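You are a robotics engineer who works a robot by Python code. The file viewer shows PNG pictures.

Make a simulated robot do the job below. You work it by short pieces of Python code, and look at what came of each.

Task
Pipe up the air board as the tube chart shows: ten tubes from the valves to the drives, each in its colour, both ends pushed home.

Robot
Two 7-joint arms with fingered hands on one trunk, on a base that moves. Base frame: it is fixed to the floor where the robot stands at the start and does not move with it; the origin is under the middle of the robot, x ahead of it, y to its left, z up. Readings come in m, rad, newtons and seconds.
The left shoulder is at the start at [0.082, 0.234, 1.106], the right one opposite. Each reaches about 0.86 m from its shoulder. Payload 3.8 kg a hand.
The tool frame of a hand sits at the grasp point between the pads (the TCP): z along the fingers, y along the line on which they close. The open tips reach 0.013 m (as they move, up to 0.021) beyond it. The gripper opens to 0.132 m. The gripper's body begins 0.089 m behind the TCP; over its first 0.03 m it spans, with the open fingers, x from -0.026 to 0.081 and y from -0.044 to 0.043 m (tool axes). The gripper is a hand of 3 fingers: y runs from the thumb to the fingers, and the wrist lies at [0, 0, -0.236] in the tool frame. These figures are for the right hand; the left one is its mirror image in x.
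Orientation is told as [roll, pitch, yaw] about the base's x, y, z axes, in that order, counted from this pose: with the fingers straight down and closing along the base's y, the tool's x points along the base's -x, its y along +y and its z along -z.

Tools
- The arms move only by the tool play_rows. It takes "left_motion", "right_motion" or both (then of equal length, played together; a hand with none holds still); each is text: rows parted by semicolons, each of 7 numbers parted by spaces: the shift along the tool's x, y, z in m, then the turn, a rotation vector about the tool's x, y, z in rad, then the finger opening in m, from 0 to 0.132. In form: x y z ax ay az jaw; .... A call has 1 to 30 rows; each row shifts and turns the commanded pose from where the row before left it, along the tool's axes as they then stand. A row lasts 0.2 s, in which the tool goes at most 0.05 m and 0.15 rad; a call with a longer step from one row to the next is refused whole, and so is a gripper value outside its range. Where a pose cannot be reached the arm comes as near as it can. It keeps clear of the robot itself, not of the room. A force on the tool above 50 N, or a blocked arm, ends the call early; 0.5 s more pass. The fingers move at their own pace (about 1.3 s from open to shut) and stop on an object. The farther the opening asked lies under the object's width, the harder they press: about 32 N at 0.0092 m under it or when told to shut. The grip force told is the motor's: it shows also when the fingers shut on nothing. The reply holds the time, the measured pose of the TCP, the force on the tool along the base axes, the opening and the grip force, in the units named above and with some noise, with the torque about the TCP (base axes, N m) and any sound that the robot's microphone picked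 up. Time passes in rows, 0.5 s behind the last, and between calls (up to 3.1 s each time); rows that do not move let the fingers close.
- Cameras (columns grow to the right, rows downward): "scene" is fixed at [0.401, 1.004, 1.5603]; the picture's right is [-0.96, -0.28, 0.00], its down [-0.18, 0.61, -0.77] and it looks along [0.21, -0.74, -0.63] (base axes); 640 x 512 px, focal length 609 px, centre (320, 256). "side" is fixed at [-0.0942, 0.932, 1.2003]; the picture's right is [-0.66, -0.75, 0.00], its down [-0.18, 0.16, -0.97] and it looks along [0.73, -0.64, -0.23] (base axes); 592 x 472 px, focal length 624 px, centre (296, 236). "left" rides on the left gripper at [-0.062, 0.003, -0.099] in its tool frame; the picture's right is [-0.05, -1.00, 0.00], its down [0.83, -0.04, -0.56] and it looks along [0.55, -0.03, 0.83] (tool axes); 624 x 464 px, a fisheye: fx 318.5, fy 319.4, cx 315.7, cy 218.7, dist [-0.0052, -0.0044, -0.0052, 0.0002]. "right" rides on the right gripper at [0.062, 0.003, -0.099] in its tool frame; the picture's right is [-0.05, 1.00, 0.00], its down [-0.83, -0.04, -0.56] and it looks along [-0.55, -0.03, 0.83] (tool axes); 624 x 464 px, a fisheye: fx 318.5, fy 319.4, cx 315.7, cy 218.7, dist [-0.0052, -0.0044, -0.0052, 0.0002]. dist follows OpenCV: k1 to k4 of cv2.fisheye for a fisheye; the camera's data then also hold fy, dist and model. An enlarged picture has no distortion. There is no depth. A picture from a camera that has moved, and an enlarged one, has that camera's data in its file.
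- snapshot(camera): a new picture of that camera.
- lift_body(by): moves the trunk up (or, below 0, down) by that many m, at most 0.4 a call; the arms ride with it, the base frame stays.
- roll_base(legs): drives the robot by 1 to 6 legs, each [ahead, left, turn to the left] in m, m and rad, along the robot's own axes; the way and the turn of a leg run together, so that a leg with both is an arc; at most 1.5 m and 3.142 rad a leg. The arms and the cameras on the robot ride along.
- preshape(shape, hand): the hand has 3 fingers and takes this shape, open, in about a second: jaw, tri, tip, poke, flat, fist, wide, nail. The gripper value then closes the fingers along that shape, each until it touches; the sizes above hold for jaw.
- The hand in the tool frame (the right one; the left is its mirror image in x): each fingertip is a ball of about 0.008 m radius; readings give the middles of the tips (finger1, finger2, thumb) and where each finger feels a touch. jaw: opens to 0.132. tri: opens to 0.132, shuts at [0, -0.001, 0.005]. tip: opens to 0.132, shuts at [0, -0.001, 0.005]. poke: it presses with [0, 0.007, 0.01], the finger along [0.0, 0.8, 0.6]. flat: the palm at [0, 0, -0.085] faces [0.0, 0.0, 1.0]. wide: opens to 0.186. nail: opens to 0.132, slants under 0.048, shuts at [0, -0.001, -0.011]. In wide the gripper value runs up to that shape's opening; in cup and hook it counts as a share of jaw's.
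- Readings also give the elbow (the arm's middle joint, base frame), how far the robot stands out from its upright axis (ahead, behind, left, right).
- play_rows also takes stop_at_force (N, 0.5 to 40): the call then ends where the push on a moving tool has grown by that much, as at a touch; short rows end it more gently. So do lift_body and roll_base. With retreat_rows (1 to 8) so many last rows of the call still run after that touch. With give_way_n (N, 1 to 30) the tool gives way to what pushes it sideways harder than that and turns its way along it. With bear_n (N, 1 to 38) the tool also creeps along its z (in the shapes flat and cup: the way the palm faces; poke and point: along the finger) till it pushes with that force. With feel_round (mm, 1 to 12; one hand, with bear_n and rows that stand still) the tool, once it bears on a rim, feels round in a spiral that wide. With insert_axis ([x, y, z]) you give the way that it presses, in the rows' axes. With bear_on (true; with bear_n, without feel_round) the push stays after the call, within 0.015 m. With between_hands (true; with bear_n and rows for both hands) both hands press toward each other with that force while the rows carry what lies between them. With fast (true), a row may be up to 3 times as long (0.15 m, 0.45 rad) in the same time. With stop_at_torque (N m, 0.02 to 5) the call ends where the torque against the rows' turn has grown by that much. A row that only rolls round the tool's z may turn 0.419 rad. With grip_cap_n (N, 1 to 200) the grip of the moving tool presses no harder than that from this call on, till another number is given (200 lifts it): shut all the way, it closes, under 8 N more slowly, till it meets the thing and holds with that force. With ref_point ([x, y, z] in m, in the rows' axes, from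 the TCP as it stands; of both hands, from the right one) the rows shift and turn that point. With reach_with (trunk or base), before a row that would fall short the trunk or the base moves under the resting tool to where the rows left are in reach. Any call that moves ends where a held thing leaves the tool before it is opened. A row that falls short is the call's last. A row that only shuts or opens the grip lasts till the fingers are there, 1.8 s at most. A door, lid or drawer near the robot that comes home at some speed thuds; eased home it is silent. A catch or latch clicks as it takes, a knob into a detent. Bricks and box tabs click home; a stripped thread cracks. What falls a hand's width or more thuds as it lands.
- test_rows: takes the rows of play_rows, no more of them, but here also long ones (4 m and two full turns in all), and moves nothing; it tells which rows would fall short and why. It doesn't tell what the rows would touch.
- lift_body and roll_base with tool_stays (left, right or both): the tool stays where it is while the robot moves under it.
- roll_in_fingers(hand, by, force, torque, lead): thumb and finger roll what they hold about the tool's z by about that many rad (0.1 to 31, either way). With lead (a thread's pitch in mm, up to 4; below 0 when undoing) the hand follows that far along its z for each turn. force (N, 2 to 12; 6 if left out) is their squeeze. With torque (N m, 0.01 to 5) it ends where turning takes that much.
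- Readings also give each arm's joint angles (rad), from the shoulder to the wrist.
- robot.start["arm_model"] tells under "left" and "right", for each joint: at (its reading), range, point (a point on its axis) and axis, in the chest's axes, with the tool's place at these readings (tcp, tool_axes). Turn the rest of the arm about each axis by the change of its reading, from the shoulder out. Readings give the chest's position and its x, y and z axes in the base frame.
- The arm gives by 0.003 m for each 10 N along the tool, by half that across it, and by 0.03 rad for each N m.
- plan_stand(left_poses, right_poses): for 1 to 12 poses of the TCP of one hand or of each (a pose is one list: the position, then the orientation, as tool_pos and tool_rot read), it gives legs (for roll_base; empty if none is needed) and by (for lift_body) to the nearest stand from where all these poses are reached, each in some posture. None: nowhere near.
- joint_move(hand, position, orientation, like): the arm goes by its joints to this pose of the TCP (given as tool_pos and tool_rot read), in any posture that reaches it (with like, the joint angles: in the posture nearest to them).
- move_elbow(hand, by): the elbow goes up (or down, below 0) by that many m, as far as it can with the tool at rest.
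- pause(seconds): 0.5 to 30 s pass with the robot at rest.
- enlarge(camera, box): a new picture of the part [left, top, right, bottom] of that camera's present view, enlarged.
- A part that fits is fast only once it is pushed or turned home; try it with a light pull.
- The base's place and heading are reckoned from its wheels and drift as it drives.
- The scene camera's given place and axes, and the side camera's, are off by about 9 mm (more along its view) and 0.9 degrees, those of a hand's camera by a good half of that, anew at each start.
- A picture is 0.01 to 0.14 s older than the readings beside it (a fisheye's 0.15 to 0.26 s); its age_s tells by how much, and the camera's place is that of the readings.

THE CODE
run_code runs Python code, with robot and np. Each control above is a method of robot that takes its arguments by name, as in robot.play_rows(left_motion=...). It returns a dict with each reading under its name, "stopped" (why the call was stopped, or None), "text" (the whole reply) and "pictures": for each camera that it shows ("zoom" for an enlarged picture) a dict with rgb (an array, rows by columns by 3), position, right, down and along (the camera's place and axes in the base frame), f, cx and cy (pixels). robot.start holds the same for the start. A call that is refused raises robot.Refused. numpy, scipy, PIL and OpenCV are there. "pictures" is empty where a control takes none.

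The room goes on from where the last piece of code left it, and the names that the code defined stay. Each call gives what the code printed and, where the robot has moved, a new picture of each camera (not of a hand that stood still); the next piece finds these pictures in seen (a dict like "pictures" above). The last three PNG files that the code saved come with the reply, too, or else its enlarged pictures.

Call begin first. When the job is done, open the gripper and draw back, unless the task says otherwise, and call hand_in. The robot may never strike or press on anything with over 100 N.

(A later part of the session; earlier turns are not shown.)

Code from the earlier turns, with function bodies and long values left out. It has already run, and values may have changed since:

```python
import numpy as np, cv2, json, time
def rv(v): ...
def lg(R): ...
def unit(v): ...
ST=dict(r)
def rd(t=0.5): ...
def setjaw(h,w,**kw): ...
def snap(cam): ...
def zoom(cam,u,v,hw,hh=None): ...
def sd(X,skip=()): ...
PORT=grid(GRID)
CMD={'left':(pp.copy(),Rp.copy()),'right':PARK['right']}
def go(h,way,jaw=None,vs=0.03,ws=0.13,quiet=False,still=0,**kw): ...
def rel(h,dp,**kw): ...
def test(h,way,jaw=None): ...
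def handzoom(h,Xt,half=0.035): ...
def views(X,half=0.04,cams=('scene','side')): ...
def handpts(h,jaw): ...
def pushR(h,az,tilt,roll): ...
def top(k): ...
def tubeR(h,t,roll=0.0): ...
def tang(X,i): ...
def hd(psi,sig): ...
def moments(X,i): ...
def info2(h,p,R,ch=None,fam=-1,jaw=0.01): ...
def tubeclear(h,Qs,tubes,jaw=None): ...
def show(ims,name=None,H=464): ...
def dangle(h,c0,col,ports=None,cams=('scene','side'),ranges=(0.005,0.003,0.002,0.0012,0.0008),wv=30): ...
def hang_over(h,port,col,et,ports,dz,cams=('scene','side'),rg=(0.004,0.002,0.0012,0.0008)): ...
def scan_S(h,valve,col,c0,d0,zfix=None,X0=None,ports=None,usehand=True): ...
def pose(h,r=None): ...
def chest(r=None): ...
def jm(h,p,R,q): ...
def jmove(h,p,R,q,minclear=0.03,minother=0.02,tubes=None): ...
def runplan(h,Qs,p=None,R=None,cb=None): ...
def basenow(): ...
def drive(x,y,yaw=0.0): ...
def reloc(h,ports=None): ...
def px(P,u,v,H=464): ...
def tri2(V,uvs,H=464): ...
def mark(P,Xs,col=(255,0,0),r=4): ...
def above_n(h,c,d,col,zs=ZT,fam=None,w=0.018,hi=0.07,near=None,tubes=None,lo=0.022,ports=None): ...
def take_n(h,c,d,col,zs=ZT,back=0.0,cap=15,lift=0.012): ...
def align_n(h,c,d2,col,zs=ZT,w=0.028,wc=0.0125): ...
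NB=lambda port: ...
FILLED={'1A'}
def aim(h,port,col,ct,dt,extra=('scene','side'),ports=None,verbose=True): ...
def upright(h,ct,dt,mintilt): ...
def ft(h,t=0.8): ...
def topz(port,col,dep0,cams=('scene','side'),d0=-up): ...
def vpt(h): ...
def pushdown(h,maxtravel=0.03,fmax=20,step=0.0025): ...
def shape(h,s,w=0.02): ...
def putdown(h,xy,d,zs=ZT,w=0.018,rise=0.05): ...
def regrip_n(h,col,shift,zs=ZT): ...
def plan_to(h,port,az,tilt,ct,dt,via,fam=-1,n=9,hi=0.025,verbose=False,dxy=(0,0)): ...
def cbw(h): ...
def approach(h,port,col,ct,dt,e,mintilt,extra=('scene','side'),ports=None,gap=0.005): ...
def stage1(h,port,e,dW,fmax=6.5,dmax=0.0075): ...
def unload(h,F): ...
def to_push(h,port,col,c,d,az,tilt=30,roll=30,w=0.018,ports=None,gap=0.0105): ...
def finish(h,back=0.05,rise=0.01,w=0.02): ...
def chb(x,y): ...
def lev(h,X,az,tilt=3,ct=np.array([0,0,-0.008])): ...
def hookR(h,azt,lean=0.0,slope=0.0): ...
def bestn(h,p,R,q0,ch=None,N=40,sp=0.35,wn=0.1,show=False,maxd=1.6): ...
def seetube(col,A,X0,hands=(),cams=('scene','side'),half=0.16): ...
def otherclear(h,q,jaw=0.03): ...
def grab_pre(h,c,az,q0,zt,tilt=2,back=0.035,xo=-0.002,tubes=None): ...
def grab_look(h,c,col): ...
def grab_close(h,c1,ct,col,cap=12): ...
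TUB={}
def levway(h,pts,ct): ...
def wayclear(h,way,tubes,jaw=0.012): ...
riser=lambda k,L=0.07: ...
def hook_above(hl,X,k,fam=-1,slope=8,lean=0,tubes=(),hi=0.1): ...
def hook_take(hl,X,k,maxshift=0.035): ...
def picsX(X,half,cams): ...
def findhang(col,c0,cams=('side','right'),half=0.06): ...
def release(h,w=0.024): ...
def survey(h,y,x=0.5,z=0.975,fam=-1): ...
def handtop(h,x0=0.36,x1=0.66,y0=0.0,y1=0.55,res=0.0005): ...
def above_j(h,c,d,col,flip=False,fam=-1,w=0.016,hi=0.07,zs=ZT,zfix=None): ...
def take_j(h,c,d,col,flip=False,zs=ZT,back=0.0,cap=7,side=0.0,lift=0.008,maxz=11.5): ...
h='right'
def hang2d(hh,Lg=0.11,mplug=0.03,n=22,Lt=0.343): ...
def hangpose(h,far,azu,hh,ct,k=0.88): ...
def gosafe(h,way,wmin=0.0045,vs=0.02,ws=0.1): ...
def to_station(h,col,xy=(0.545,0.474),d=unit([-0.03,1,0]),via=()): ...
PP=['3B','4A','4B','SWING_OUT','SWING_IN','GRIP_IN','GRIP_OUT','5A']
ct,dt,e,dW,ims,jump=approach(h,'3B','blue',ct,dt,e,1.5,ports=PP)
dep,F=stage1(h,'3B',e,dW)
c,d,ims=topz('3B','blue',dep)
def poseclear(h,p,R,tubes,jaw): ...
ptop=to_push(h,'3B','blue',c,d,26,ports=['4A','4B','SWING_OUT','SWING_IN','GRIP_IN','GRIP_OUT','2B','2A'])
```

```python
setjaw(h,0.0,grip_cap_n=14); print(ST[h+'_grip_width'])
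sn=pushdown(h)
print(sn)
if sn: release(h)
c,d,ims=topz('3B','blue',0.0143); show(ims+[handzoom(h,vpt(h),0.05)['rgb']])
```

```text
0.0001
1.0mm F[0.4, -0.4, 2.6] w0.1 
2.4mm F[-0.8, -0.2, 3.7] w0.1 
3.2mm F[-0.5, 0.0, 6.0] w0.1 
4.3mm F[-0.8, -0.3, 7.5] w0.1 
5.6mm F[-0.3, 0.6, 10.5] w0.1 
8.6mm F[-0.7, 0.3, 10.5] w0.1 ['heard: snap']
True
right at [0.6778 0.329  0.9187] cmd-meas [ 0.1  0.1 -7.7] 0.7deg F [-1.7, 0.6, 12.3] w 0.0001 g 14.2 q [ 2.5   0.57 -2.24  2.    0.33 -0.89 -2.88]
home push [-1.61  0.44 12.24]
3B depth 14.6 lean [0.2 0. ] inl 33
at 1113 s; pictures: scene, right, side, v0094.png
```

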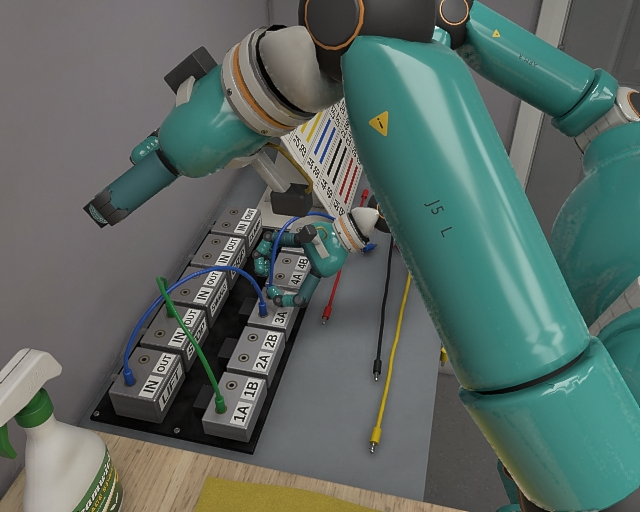

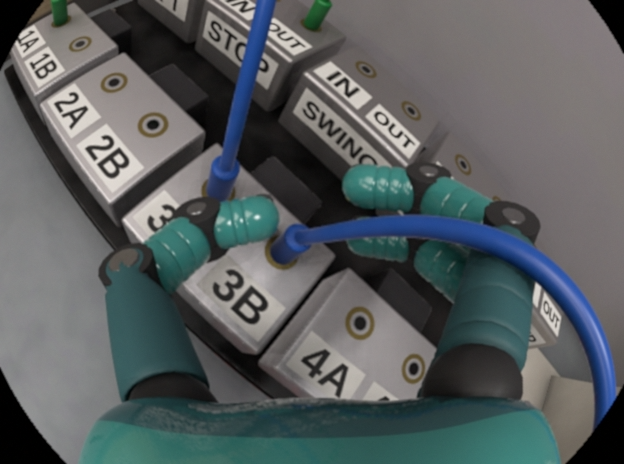

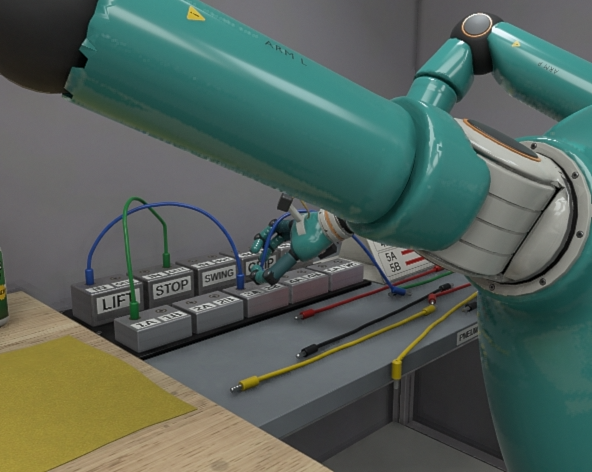

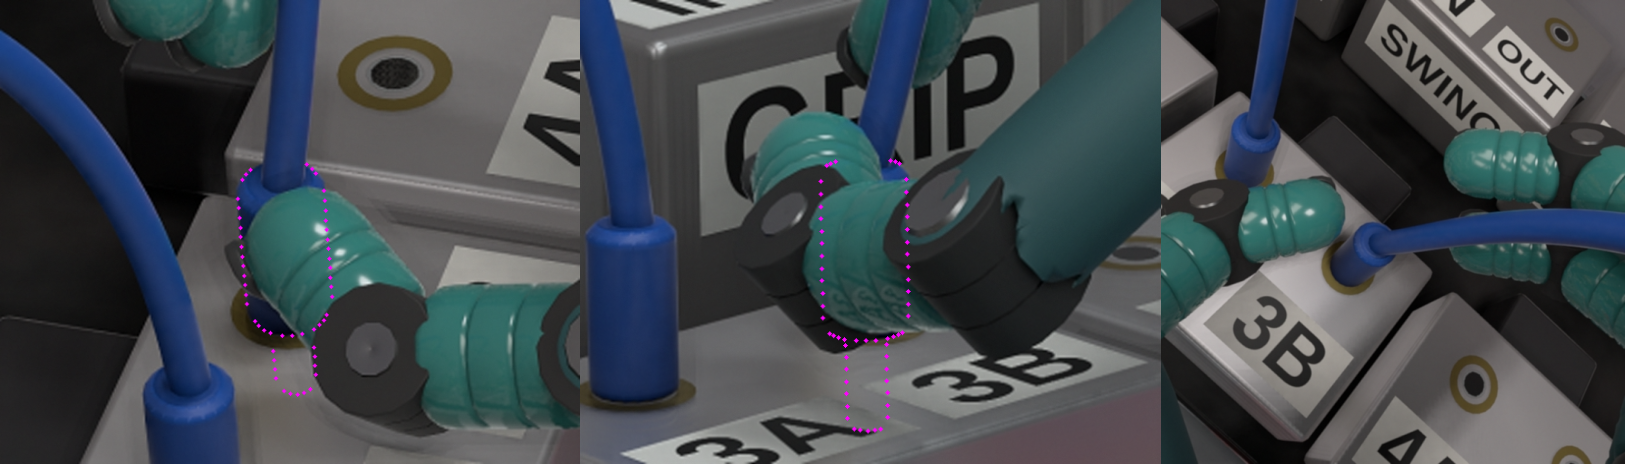

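```python
FILLED.add('3B')
def levelout(h,port,az,w=0.026,back=0.04,tilt=6,zc=0.0235,tubes=None):
    p,R=CMD[h]; p1,R1=lev(h,PORT[port]+[0,0,zc],az,tilt,np.array([0,0,-0.008]))
    v=np.array([0,0,-0.008]); wv=lg(R1@R.T); a=p+R@v; b=p1+R1@v
    way=[((a+(b-a)*f)-(rv(wv*f)@R)@v,rv(wv*f)@R) for f in (0.33,0.66,1)]
    zb=unit(R1[:,2]*[1,1,0]); way+=[(p1-back*zb,R1)]
    wayclear(h,way,tubes or list(TUB.values()),jaw=w); tt=test(h,way)
    if 'every row' not in tt: print(tt); return
    setjaw(h,w,grip_cap_n=200); go(h,way,vs=0.012,ws=0.1,quiet=True); rd()
levelout(h,'3B',26)
```

```text
room 0.007 tubes [0.137 0.014]
room 0.008 tubes [0.144 0.014]
room 0.001 tubes [0.148 0.014]
room 0.001 tubes [0.15  0.015]
at 1117 s; pictures: scene, right, side
```

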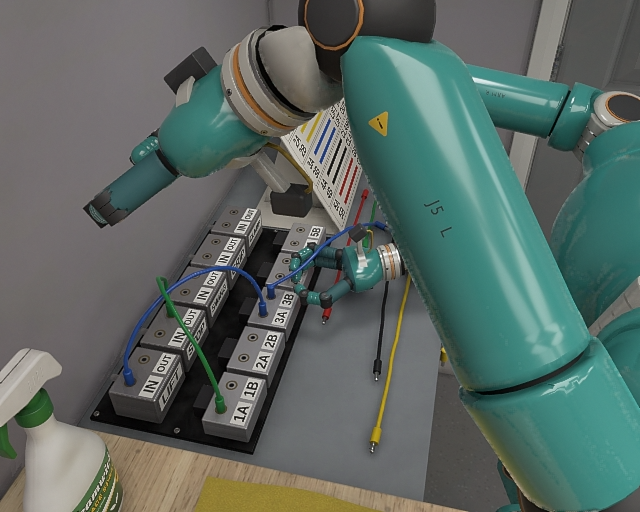

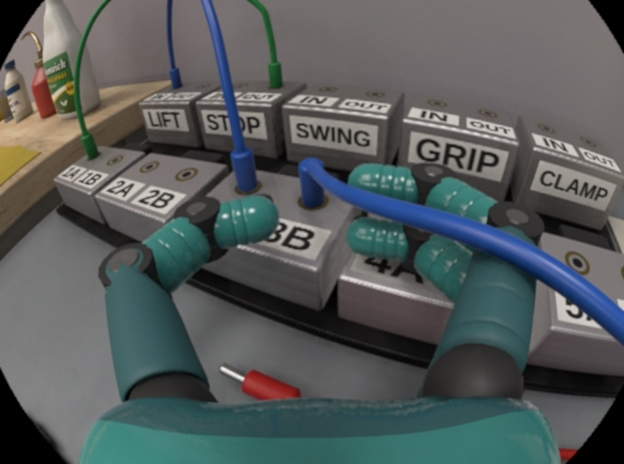

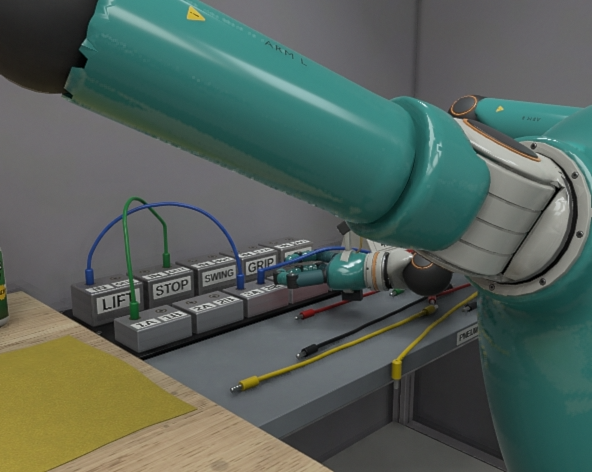

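```python
print(ft(h)); show([P['rgb'] for P in views(np.array([0.62,0.27,0.94]),0.09)]+[handzoom(h,np.array([0.02,0.02,0.0]),0.05)['rgb']])
```

```text
(array([ 0.92,  0.83, -0.38]), array([ 0.  , -0.01,  0.02]))
at 1118 s; pictures: scene, side, v0095.png
```

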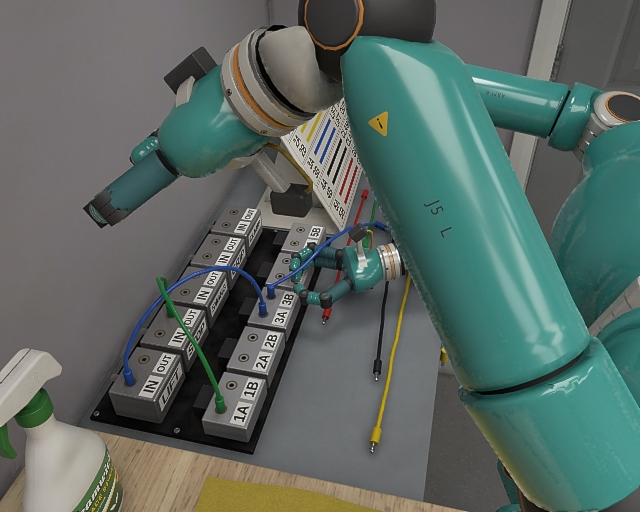

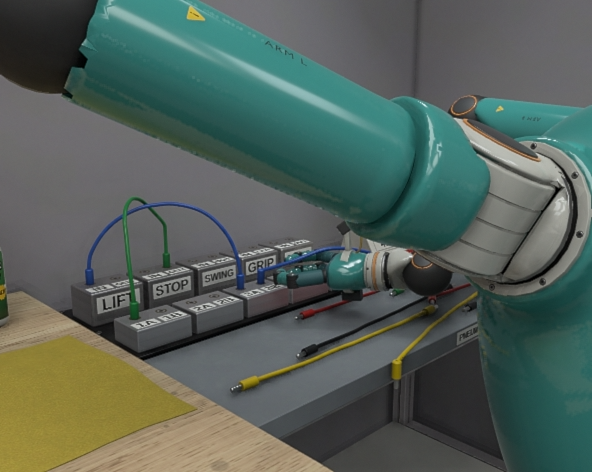

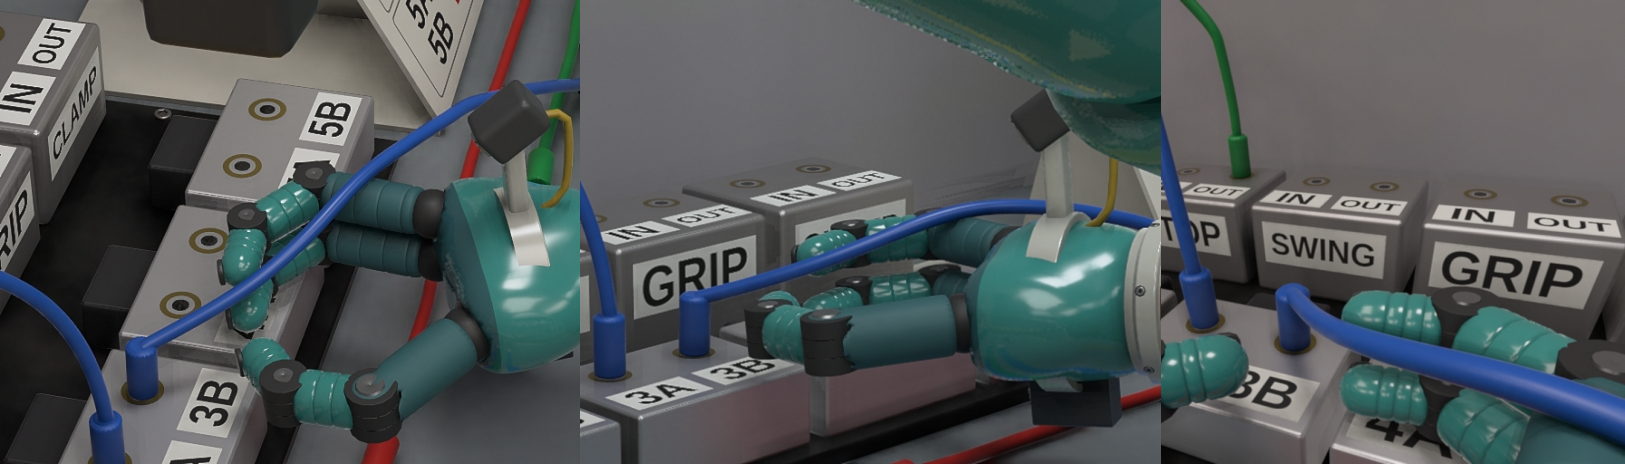

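```python
p,R=CMD[h]; zb=unit(R[:,2]*[1,1,0])
go(h,(p+0.036*zb+[0,0,0.002],R),vs=0.015,quiet=True); rd(1.0)
print(ft(h)); show([P['rgb'] for P in views(np.array([0.64,0.28,0.95]),0.09)]+[handzoom(h,np.array([0.02,0.02,0.0]),0.05)['rgb']])
```

```text
(array([ 0.07, -0.18, -0.14]), array([ 0.03,  0.  , -0.01]))
at 1120 s; pictures: scene, right, side, v0096.png
```

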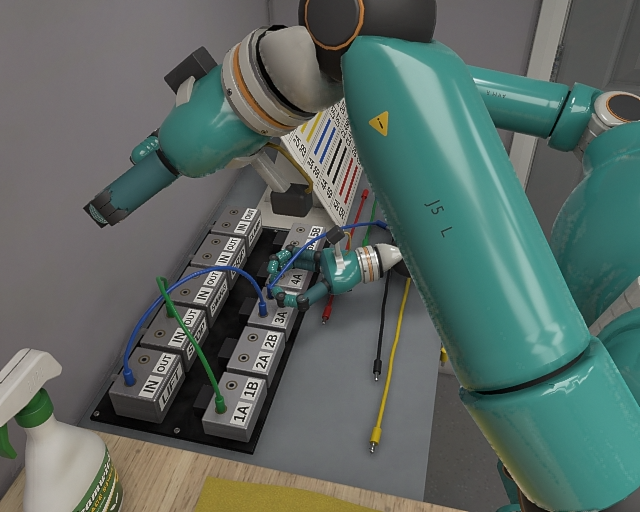

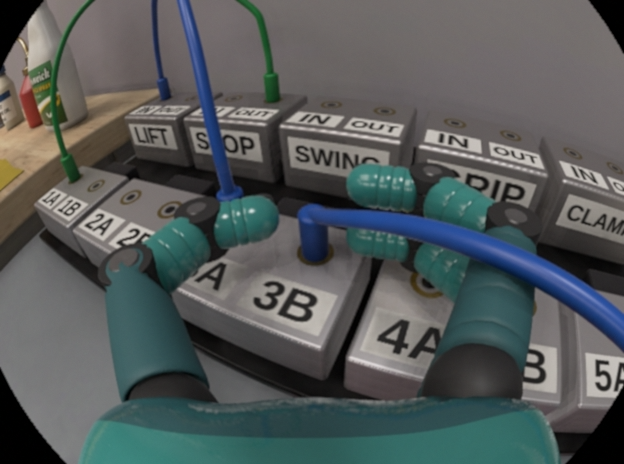

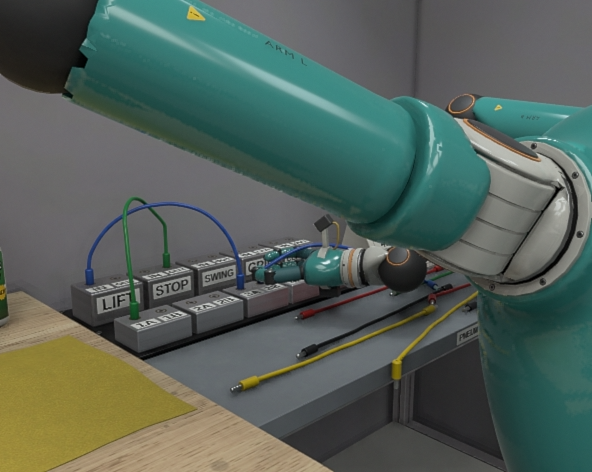

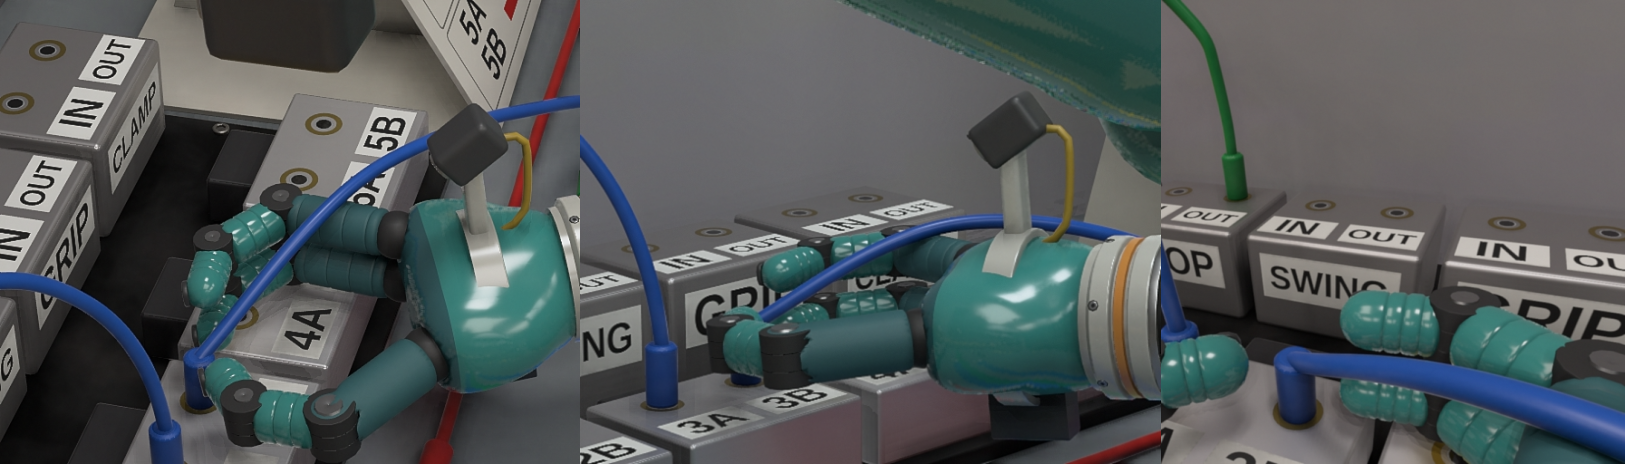

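```python
p,R=CMD[h]; zb=unit(R[:,2]*[1,1,0])
way=[(p+[0,0,0.015],R),(p+[0,0,0.03]+0.006*zb,R)]
wayclear(h,way,list(TUB.values()),jaw=0.026)
go(h,way,vs=0.01,quiet=True); rd(1.0)
print(ft(h)); show([P['rgb'] for P in views(np.array([0.64,0.28,0.96]),0.09)]+[handzoom(h,np.array([0.0,0.01,0.0]),0.05)['rgb']])
```

```text
room 0.003 tubes [0.153 0.018]
room 0.018 tubes [0.147 0.017]
(array([ 0.19,  0.22, -0.68]), array([ 0.05, -0.04,  0.  ]))
at 1123 s; pictures: scene, right, side, v0097.png
```

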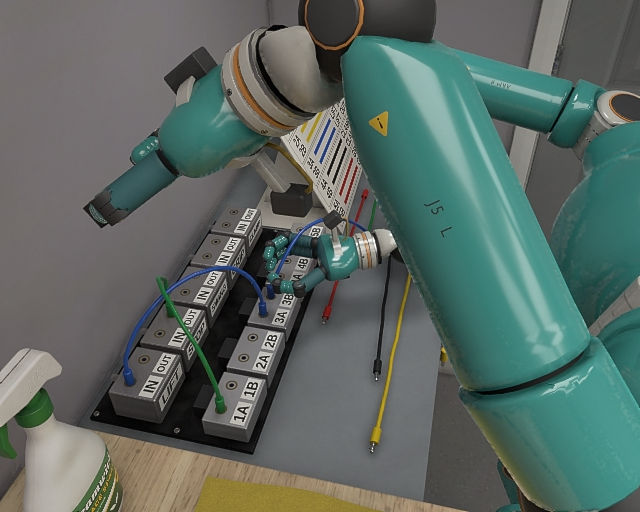

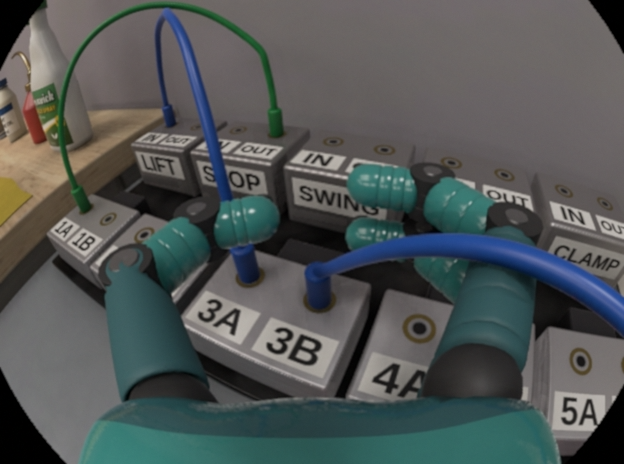

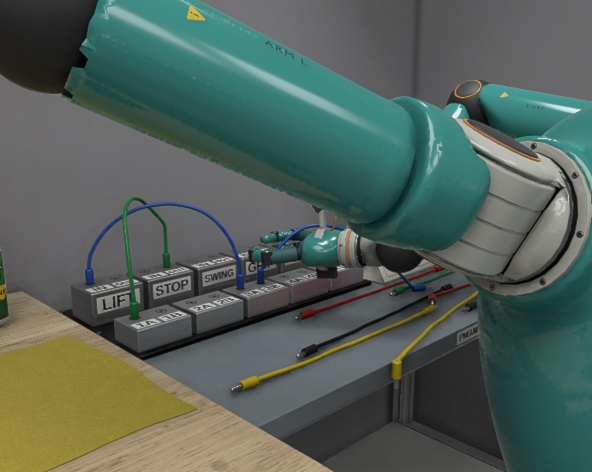

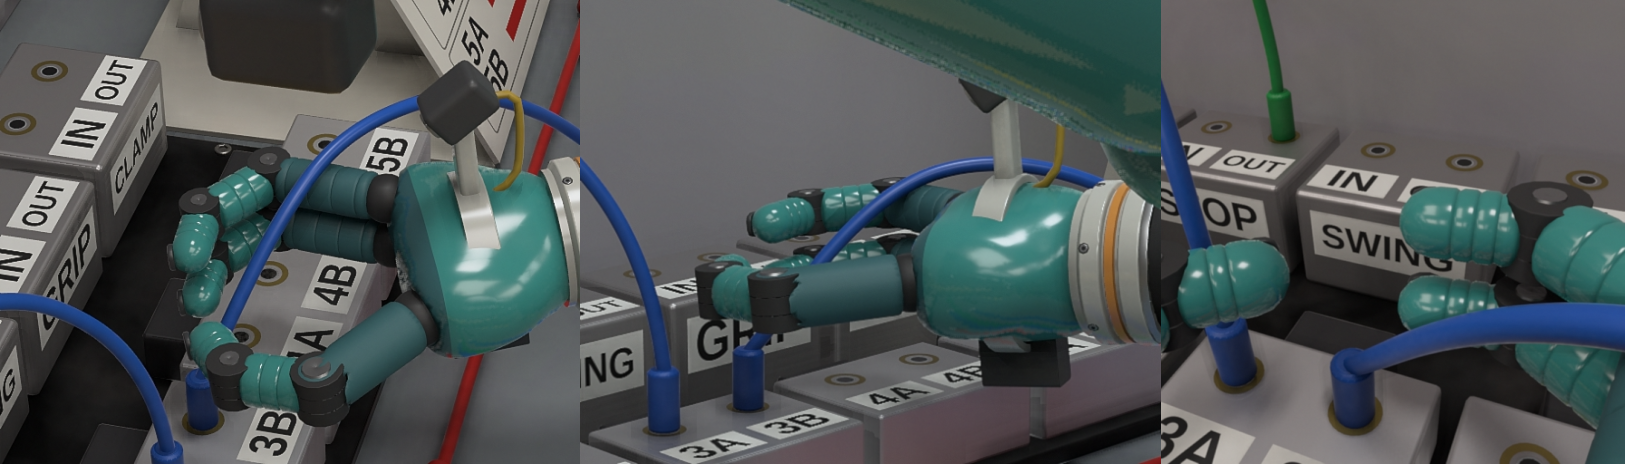

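```python
p,R=CMD[h]; zb=unit(R[:,2]*[1,1,0])
way=[(p+[0,0,0.015]+0.008*zb,R),(p+[0,0,0.03]+0.02*zb,R)]
wayclear(h,way,list(TUB.values()),jaw=0.026)
go(h,way,vs=0.01,quiet=True); rd(1.0)
print(ft(h)); show([P['rgb'] for P in views(np.array([0.64,0.28,0.96]),0.09)]+[handzoom(h,np.array([-0.03,0.0,-0.02]),0.05)['rgb']])
```

```text
room 0.033 tubes [0.138 0.015]
room 0.048 tubes [0.126 0.009]
(array([-0.13,  0.3 , -1.3 ]), array([ 0.08, -0.07,  0.  ]))
at 1126 s; pictures: scene, right, side, v0098.png
```

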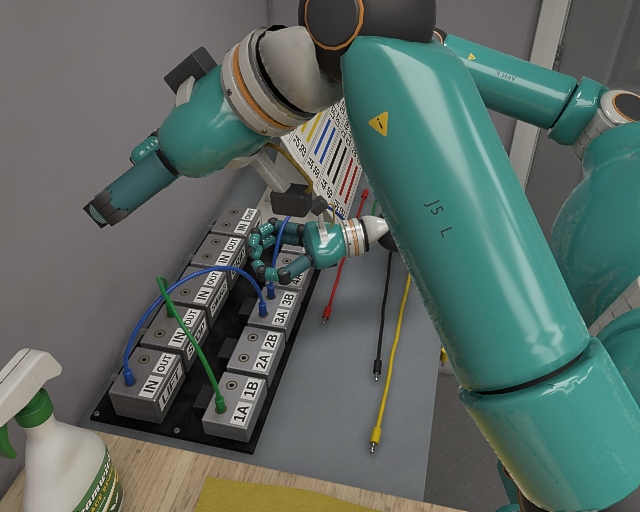

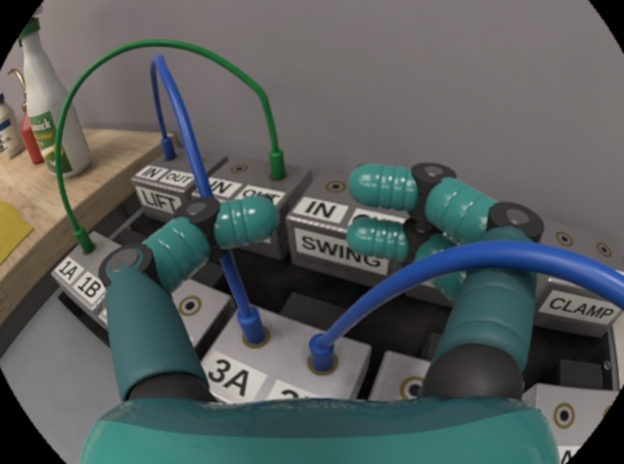

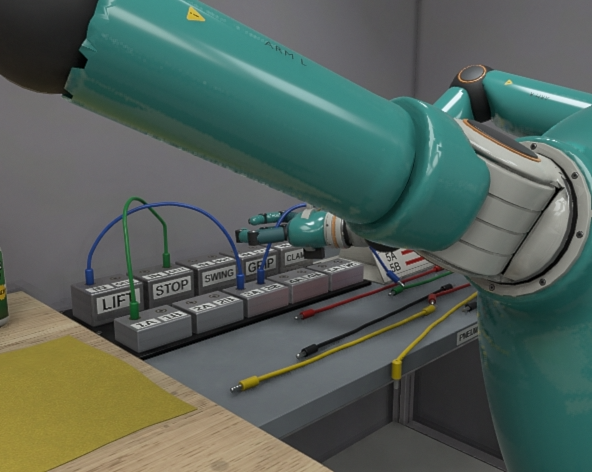

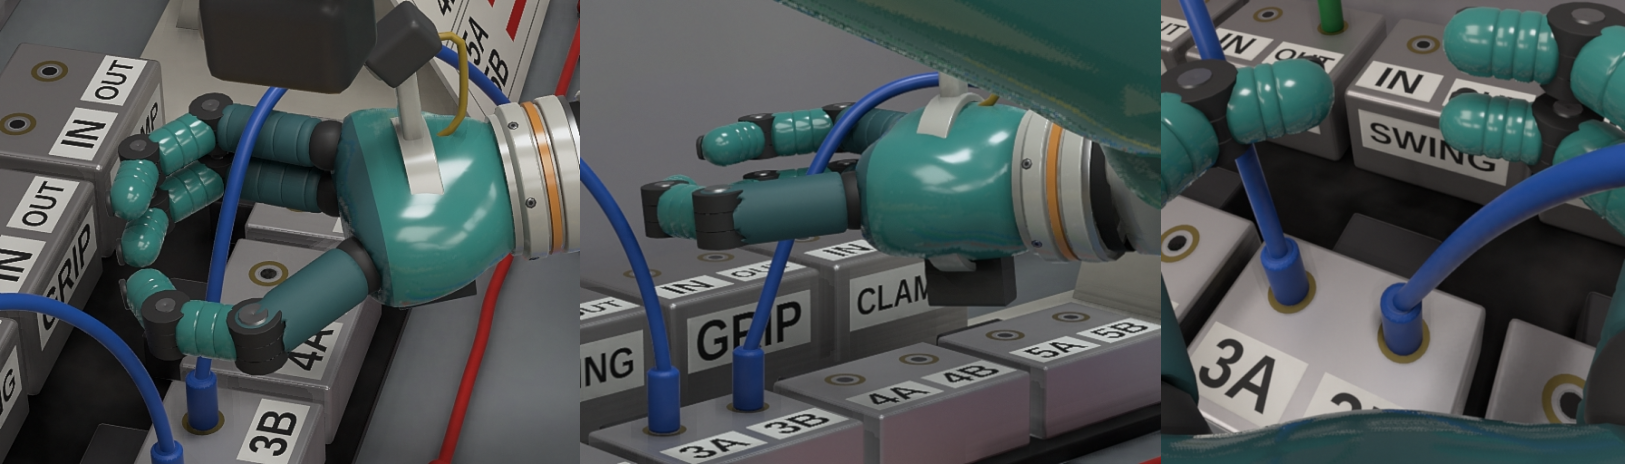

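```python
ims=[P['rgb'] for P in views(np.array([0.55,0.15,0.92]),0.11)]
Fr=snap('right'); Fl=snap('left')
show(ims+[zoom('right',560,290,130)['rgb'],Fl['rgb']],H=520)
```

```text
at 1126 s; pictures: v0099.png
```

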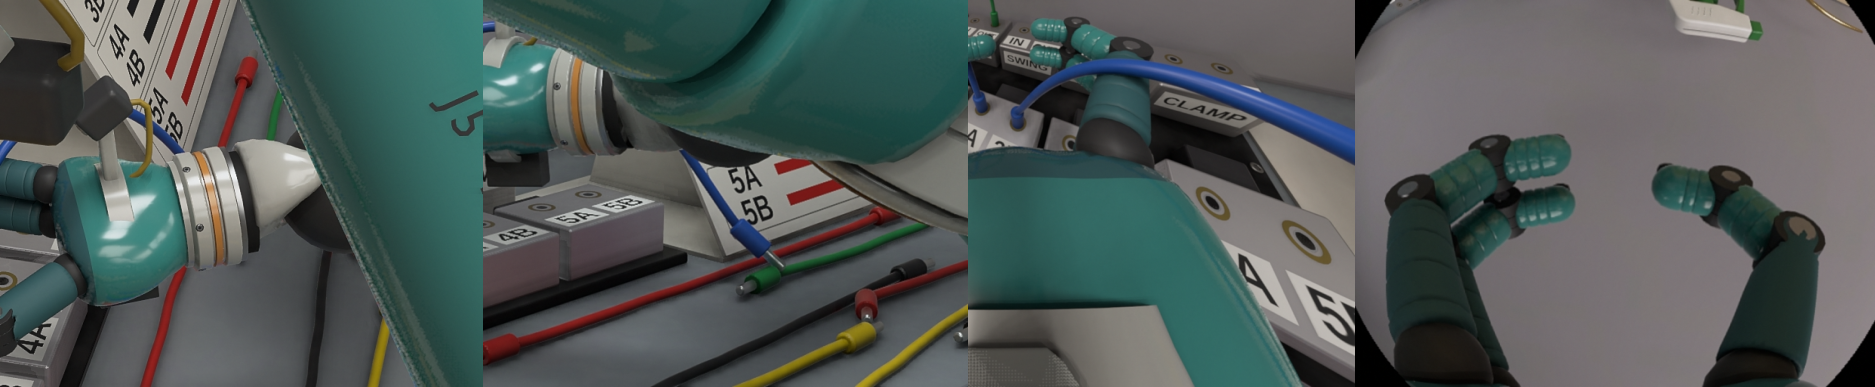

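```python
def rootview(port,half=0.07): return [P['rgb'] for P in views(PORT[port]+[-0.01,-0.02,0.07],half)]
print(ft(h)); a=rootview('3B')
rel(h,[0,0,-0.008],vs=0.01,quiet=True); rd(0.5); print(ft(h))
rel(h,[0,0,-0.008],vs=0.01,quiet=True); rd(0.5); print(ft(h)); show([a[1]]+rootview('3B')[::-1])
```

```text
(array([ 0.09,  0.51, -1.45]), array([ 0.03, -0.05,  0.01]))
(array([-0.27,  0.  , -0.35]), array([ 0.  , -0.02,  0.  ]))
(array([ 0.13, -0.3 , -0.22]), array([-0.04, -0.02,  0.03]))
at 1131 s; pictures: scene, right, side, v0100.png
```

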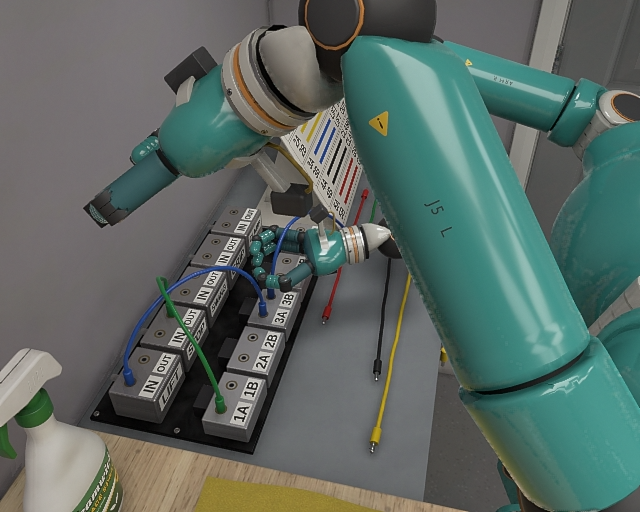

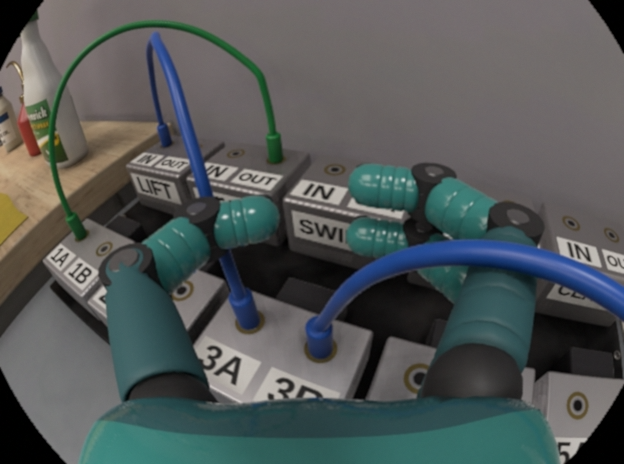

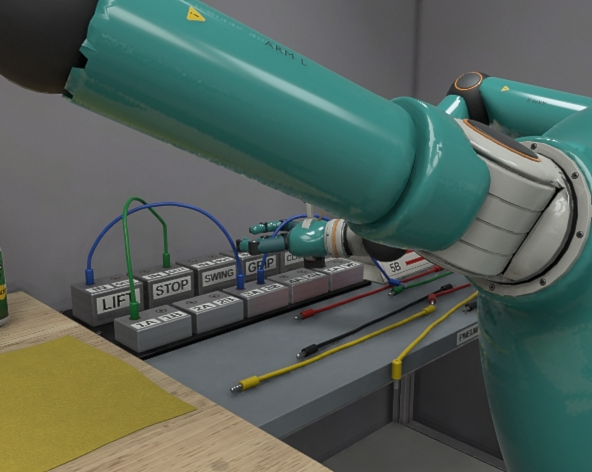

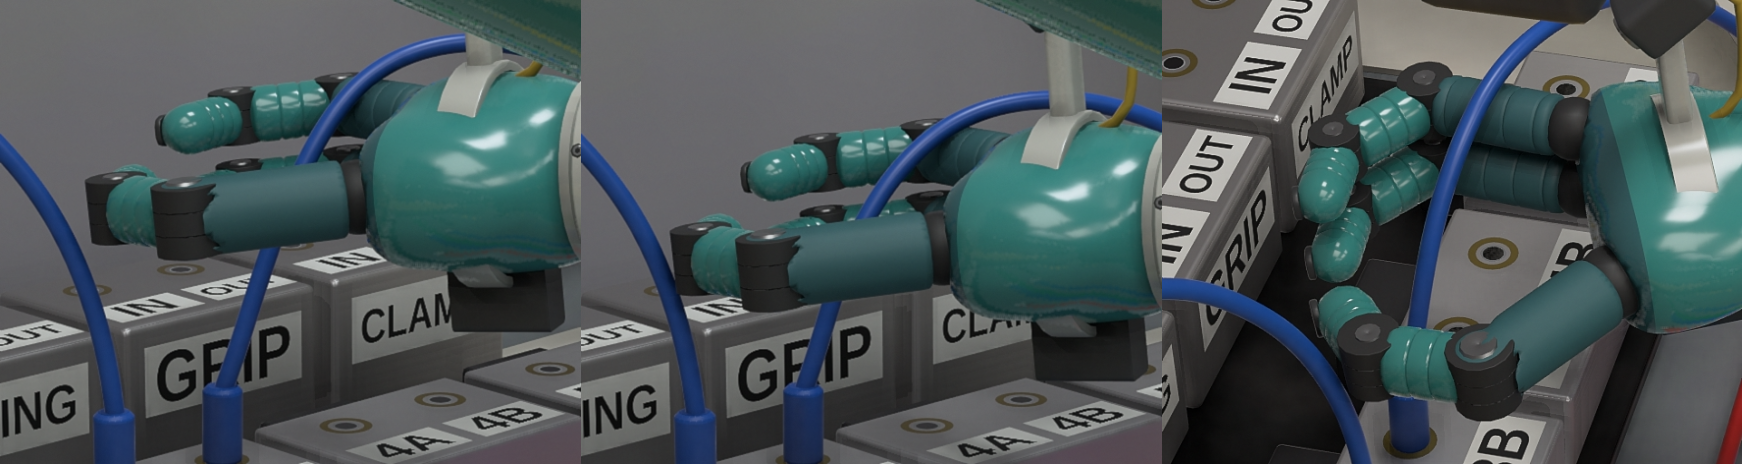

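```python
p,R=CMD[h]; zb=unit(R[:,2]*[1,1,0]); yr=R[:,1]
rel(h,0.007*yr,vs=0.01,quiet=True); setjaw(h,0.042,grip_cap_n=200)
pt=PORT['3B']+[0,0,0.058]-0.008*zb; p1=pt-R@np.array([0,0,-0.011])
way=[(p1+0.007*yr,R)]; wayclear(h,way,list(TUB.values()),jaw=0.042)
go(h,way,vs=0.01,quiet=True); rd(0.5); print(ft(h))
show(rootview('3B',0.05)+[handzoom(h,np.array([0.0,0.0,-0.01]),0.05)['rgb']])
```

```text
room 0.035 tubes [0.126 0.004]
(array([ 0.22,  0.44, -0.84]), array([ 0.04, -0.02, -0.02]))
at 1135 s; pictures: scene, right, side, v0101.png
```

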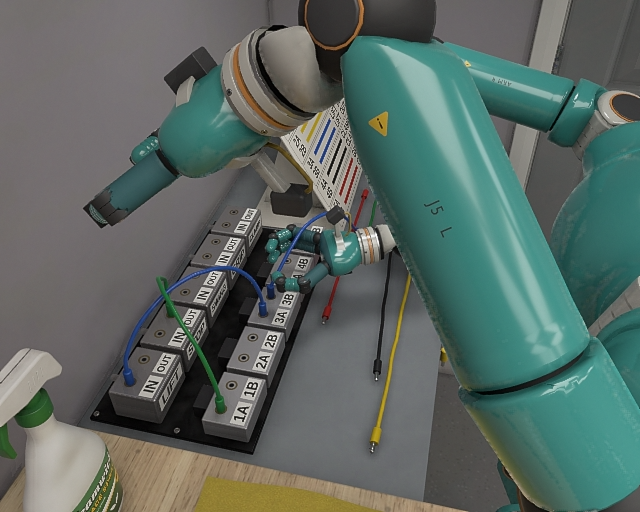

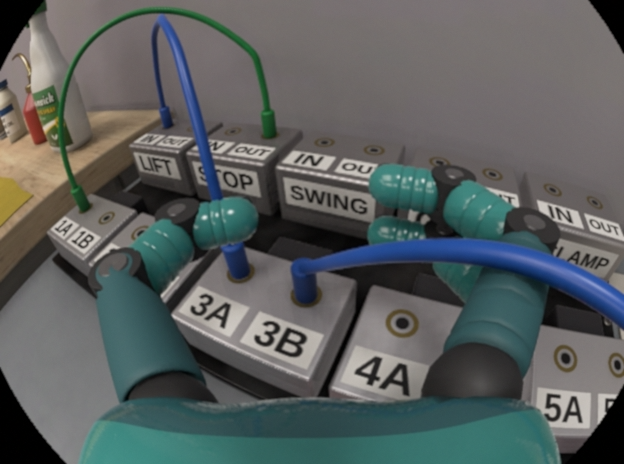

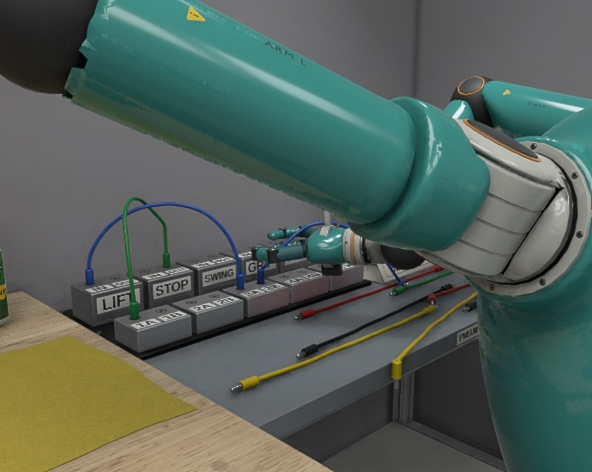

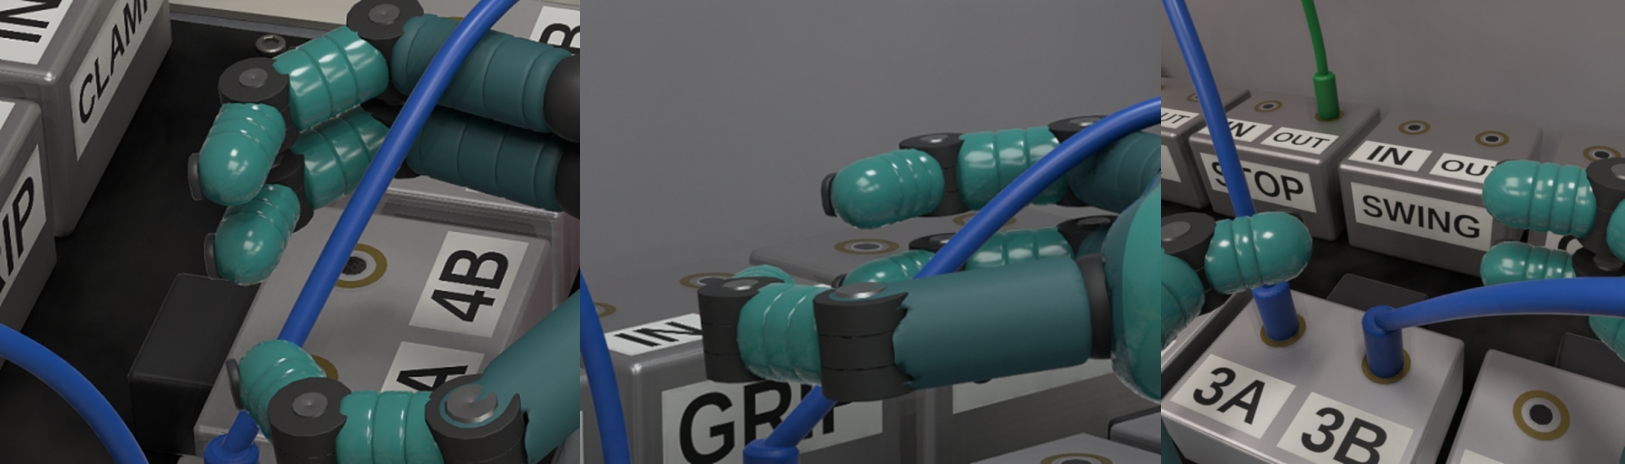

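```python
r=rd(1.0); print(r['text'])
p,R=pose(h); Xc=p+R@np.array([0.025,0.055,-0.062])
show([P['rgb'] for P in views(Xc,0.035)]+[zoom('right',500,262,60)['rgb']],H=600)
```

```text
t: 1135.9
left_tool_pos: [0.6347, 0.6658, 1.3193]
left_tool_rot: [-0.01, 0.898, 3.041]
left_wrist_force: [-0.1, -0.2, -0.5]
left_mean force: [-0.29, -0.17, -0.03]
left_ft_torque: [-0.01, 0.03, 0.01]
left_grip_width: 0.0301
left_grasp_force: 0.0
left_shape: nail
left_fingertips: [[-0.0118, 0.0236, -0.0113], [0.0117, 0.0237, -0.0108], [0.0005, -0.0234, -0.0126]]
left_joint angles: [2.396, 1.698, -1.04, 1.562, 1.623, -1.564, -1.201]
left_elbow: [0.2799, 0.7797, 1.2432]
right_tool_pos: [0.6693, 0.3162, 0.9502]
right_tool_rot: [-0.002, 1.47, -2.688]
right_wrist_force: [0.1, 0.1, -0.3]
right_mean force: [0.56, 0.73, -0.77]
right_ft_torque: [0.04, -0.01, -0.02]
right_grip_width: 0.0418
right_grasp_force: 0.0
right_shape: nail
right_fingertips: [[0.012, 0.0293, -0.0105], [-0.0118, 0.0292, -0.0094], [0.0002, -0.03, -0.0112]]
right_joint angles: [2.176, 0.686, -2.066, 2.1, -0.173, -1.368, -2.426]
right_elbow: [0.4893, -0.0102, 1.1722]
trunk travel left (down, up): [-0.399, 0.082]
robot x, y, heading: [0.0967, 0.2696, -0.007]
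stands out: [0.593, 0.28, 0.575, 0.35]
chest position: [0.129, 0.2704, 1.0973]
chest axes: [[0.9122, -0.0021, -0.4098], [0.0022, 1.0, -0.0001], [0.4098, -0.0009, 0.9122]]
at 1136 s; pictures: scene, side, v0102.png
```

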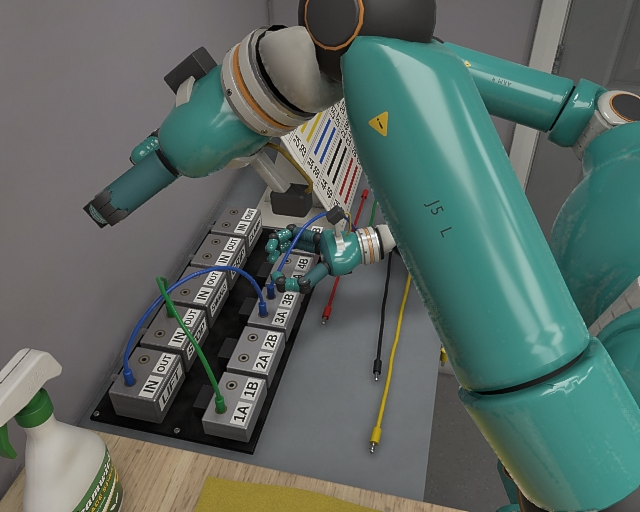

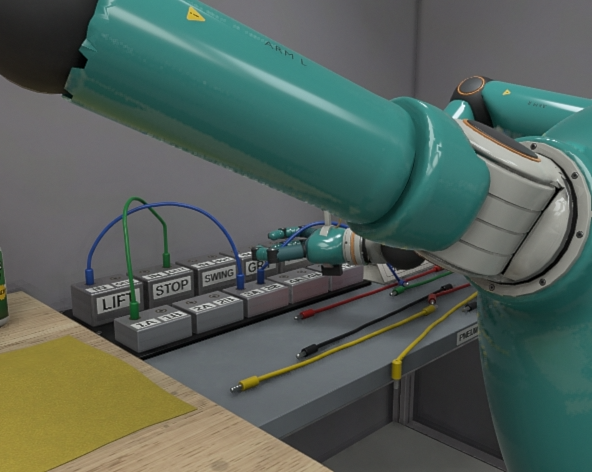

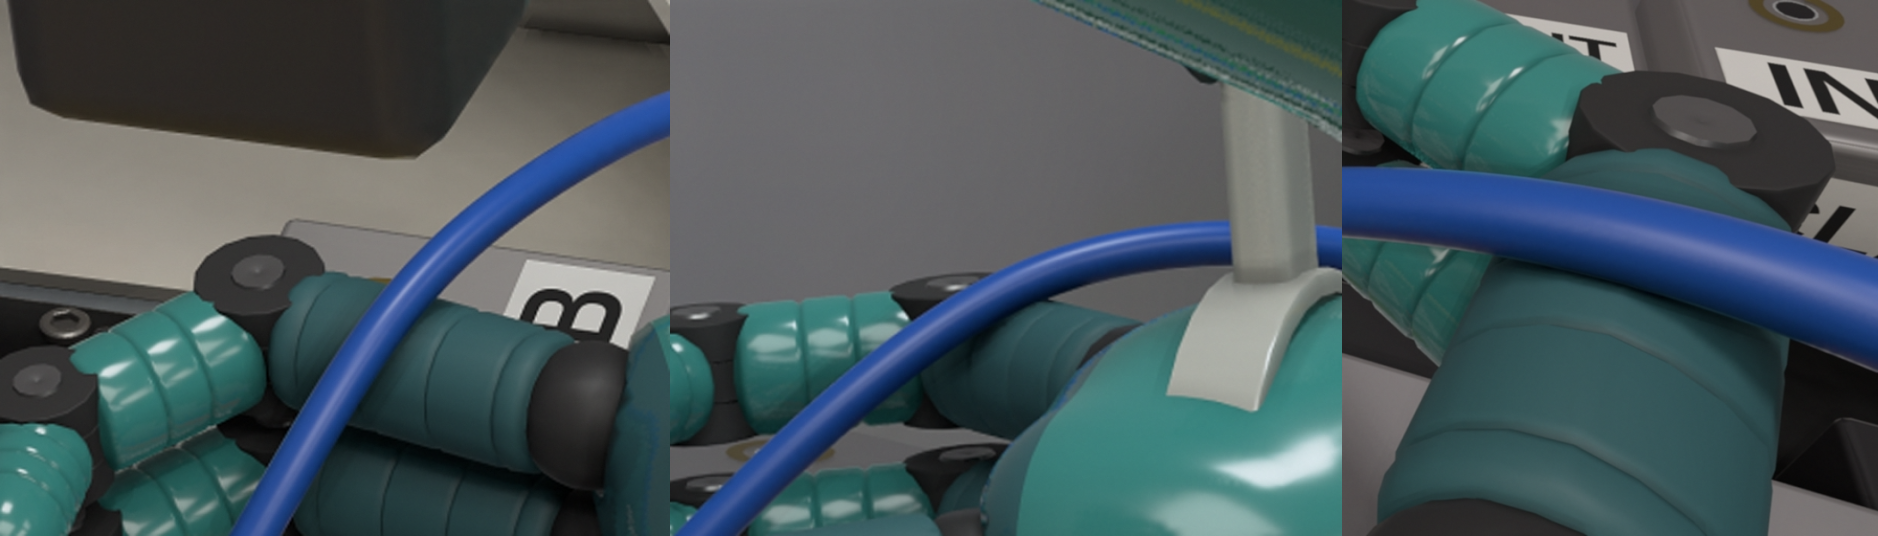

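```python
res=[]
top3B=PORT['3B']+[0,0,0.026]
for w in (0.005,0.02):
  for az in (10,26,40,55):
    for tilt in (5,20,35):
      for roll in (0,20,40,60):
        for hh in (0.1,0.12):
            R=pushR(h,az,tilt,roll); cp=np.array([0.022,0.045+0.3*w,-0.058]); tg=top3B+hd(-121,0)*0.016+[0,0,hh]
            p=tg-R@cp; o=poseclear(h,p,R,[TUB['b_a']],w); ax=np.array([top3B+[0,0,z] for z in np.linspace(-0.02,0.05,8)]); o2=poseclear(h,p,R,[ax],w)
            res.append((min(o[0],o[1],o2[0]+5),w,az,tilt,roll,hh,o[0],o[1],o2[0]))
res.sort(reverse=True)
for r_ in res[:25]: print(r_)
```

```text
(np.float64(25.3), 0.005, 55, 5, 0, 0.12, np.float64(25.3), np.float64(90.9), np.float64(21.5))
(np.float64(24.0), 0.02, 55, 5, 0, 0.12, np.float64(24.0), np.float64(92.6), np.float64(21.4))
(np.float64(19.4), 0.005, 55, 20, 0, 0.12, np.float64(29.3), np.float64(88.8), np.float64(14.4))
(np.float64(18.9), 0.02, 55, 20, 0, 0.12, np.float64(28.2), np.float64(88.8), np.float64(13.9))
(np.float64(18.7), 0.005, 40, 20, 0, 0.12, np.float64(19.3), np.float64(88.8), np.float64(13.7))
(np.float64(18.4), 0.02, 40, 20, 0, 0.12, np.float64(19.5), np.float64(88.8), np.float64(13.4))
(np.float64(17.8), 0.02, 40, 20, 20, 0.12, np.float64(22.4), np.float64(71.2), np.float64(12.8))
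(np.float64(17.7), 0.005, 40, 20, 20, 0.12, np.float64(20.7), np.float64(74.7), np.float64(12.7))
(np.float64(17.4), 0.02, 55, 20, 20, 0.12, np.float64(24.6), np.float64(73.1), np.float64(12.4))
(np.float64(17.3), 0.02, 55, 5, 40, 0.12, np.float64(17.3), np.float64(49.6), np.float64(21.7))
(np.float64(16.9), 0.02, 55, 5, 20, 0.12, np.float64(16.9), np.float64(72.5), np.float64(24.8))
(np.float64(16.7), 0.02, 40, 5, 20, 0.12, np.float64(16.7), np.float64(76.9), np.float64(26.0))
(np.float64(16.6), 0.005, 55, 5, 20, 0.12, np.float64(16.6), np.float64(72.5), np.float64(24.1))
(np.float64(16.5), 0.005, 55, 20, 20, 0.12, np.float64(24.5), np.float64(75.2), np.float64(11.5))
(np.float64(16.1), 0.02, 26, 20, 0, 0.12, np.float64(16.1), np.float64(88.8), np.float64(13.9))
(np.float64(15.7), 0.02, 40, 5, 0, 0.12, np.float64(15.7), np.float64(95.5), np.float64(22.0))
(np.float64(15.4), 0.005, 40, 5, 0, 0.12, np.float64(15.4), np.float64(94.1), np.float64(22.2))
(np.float64(15.1), 0.02, 26, 5, 0, 0.12, np.float64(15.1), np.float64(95.2), np.float64(22.8))
(np.float64(14.9), 0.005, 55, 5, 40, 0.12, np.float64(14.9), np.float64(53.6), np.float64(20.7))
(np.float64(14.3), 0.005, 40, 5, 20, 0.12, np.float64(14.3), np.float64(77.1), np.float64(25.1))
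(np.float64(13.1), 0.005, 26, 20, 0, 0.12, np.float64(13.1), np.float64(88.8), np.float64(14.0))
(np.float64(13.0), 0.005, 55, 35, 0, 0.12, np.float64(35.2), np.float64(82.3), np.float64(8.0))
(np.float64(12.5), 0.005, 26, 5, 0, 0.12, np.float64(12.5), np.float64(94.2), np.float64(23.0))
(np.float64(12.3), 0.02, 55, 35, 0, 0.12, np.float64(34.2), np.float64(82.3), np.float64(7.3))
(np.float64(11.6), 0.02, 55, 5, 40, 0.1, np.float64(11.6), np.float64(30.8), np.float64(15.6))
at 1136 s; pictures: none, as the robot has not moved
```

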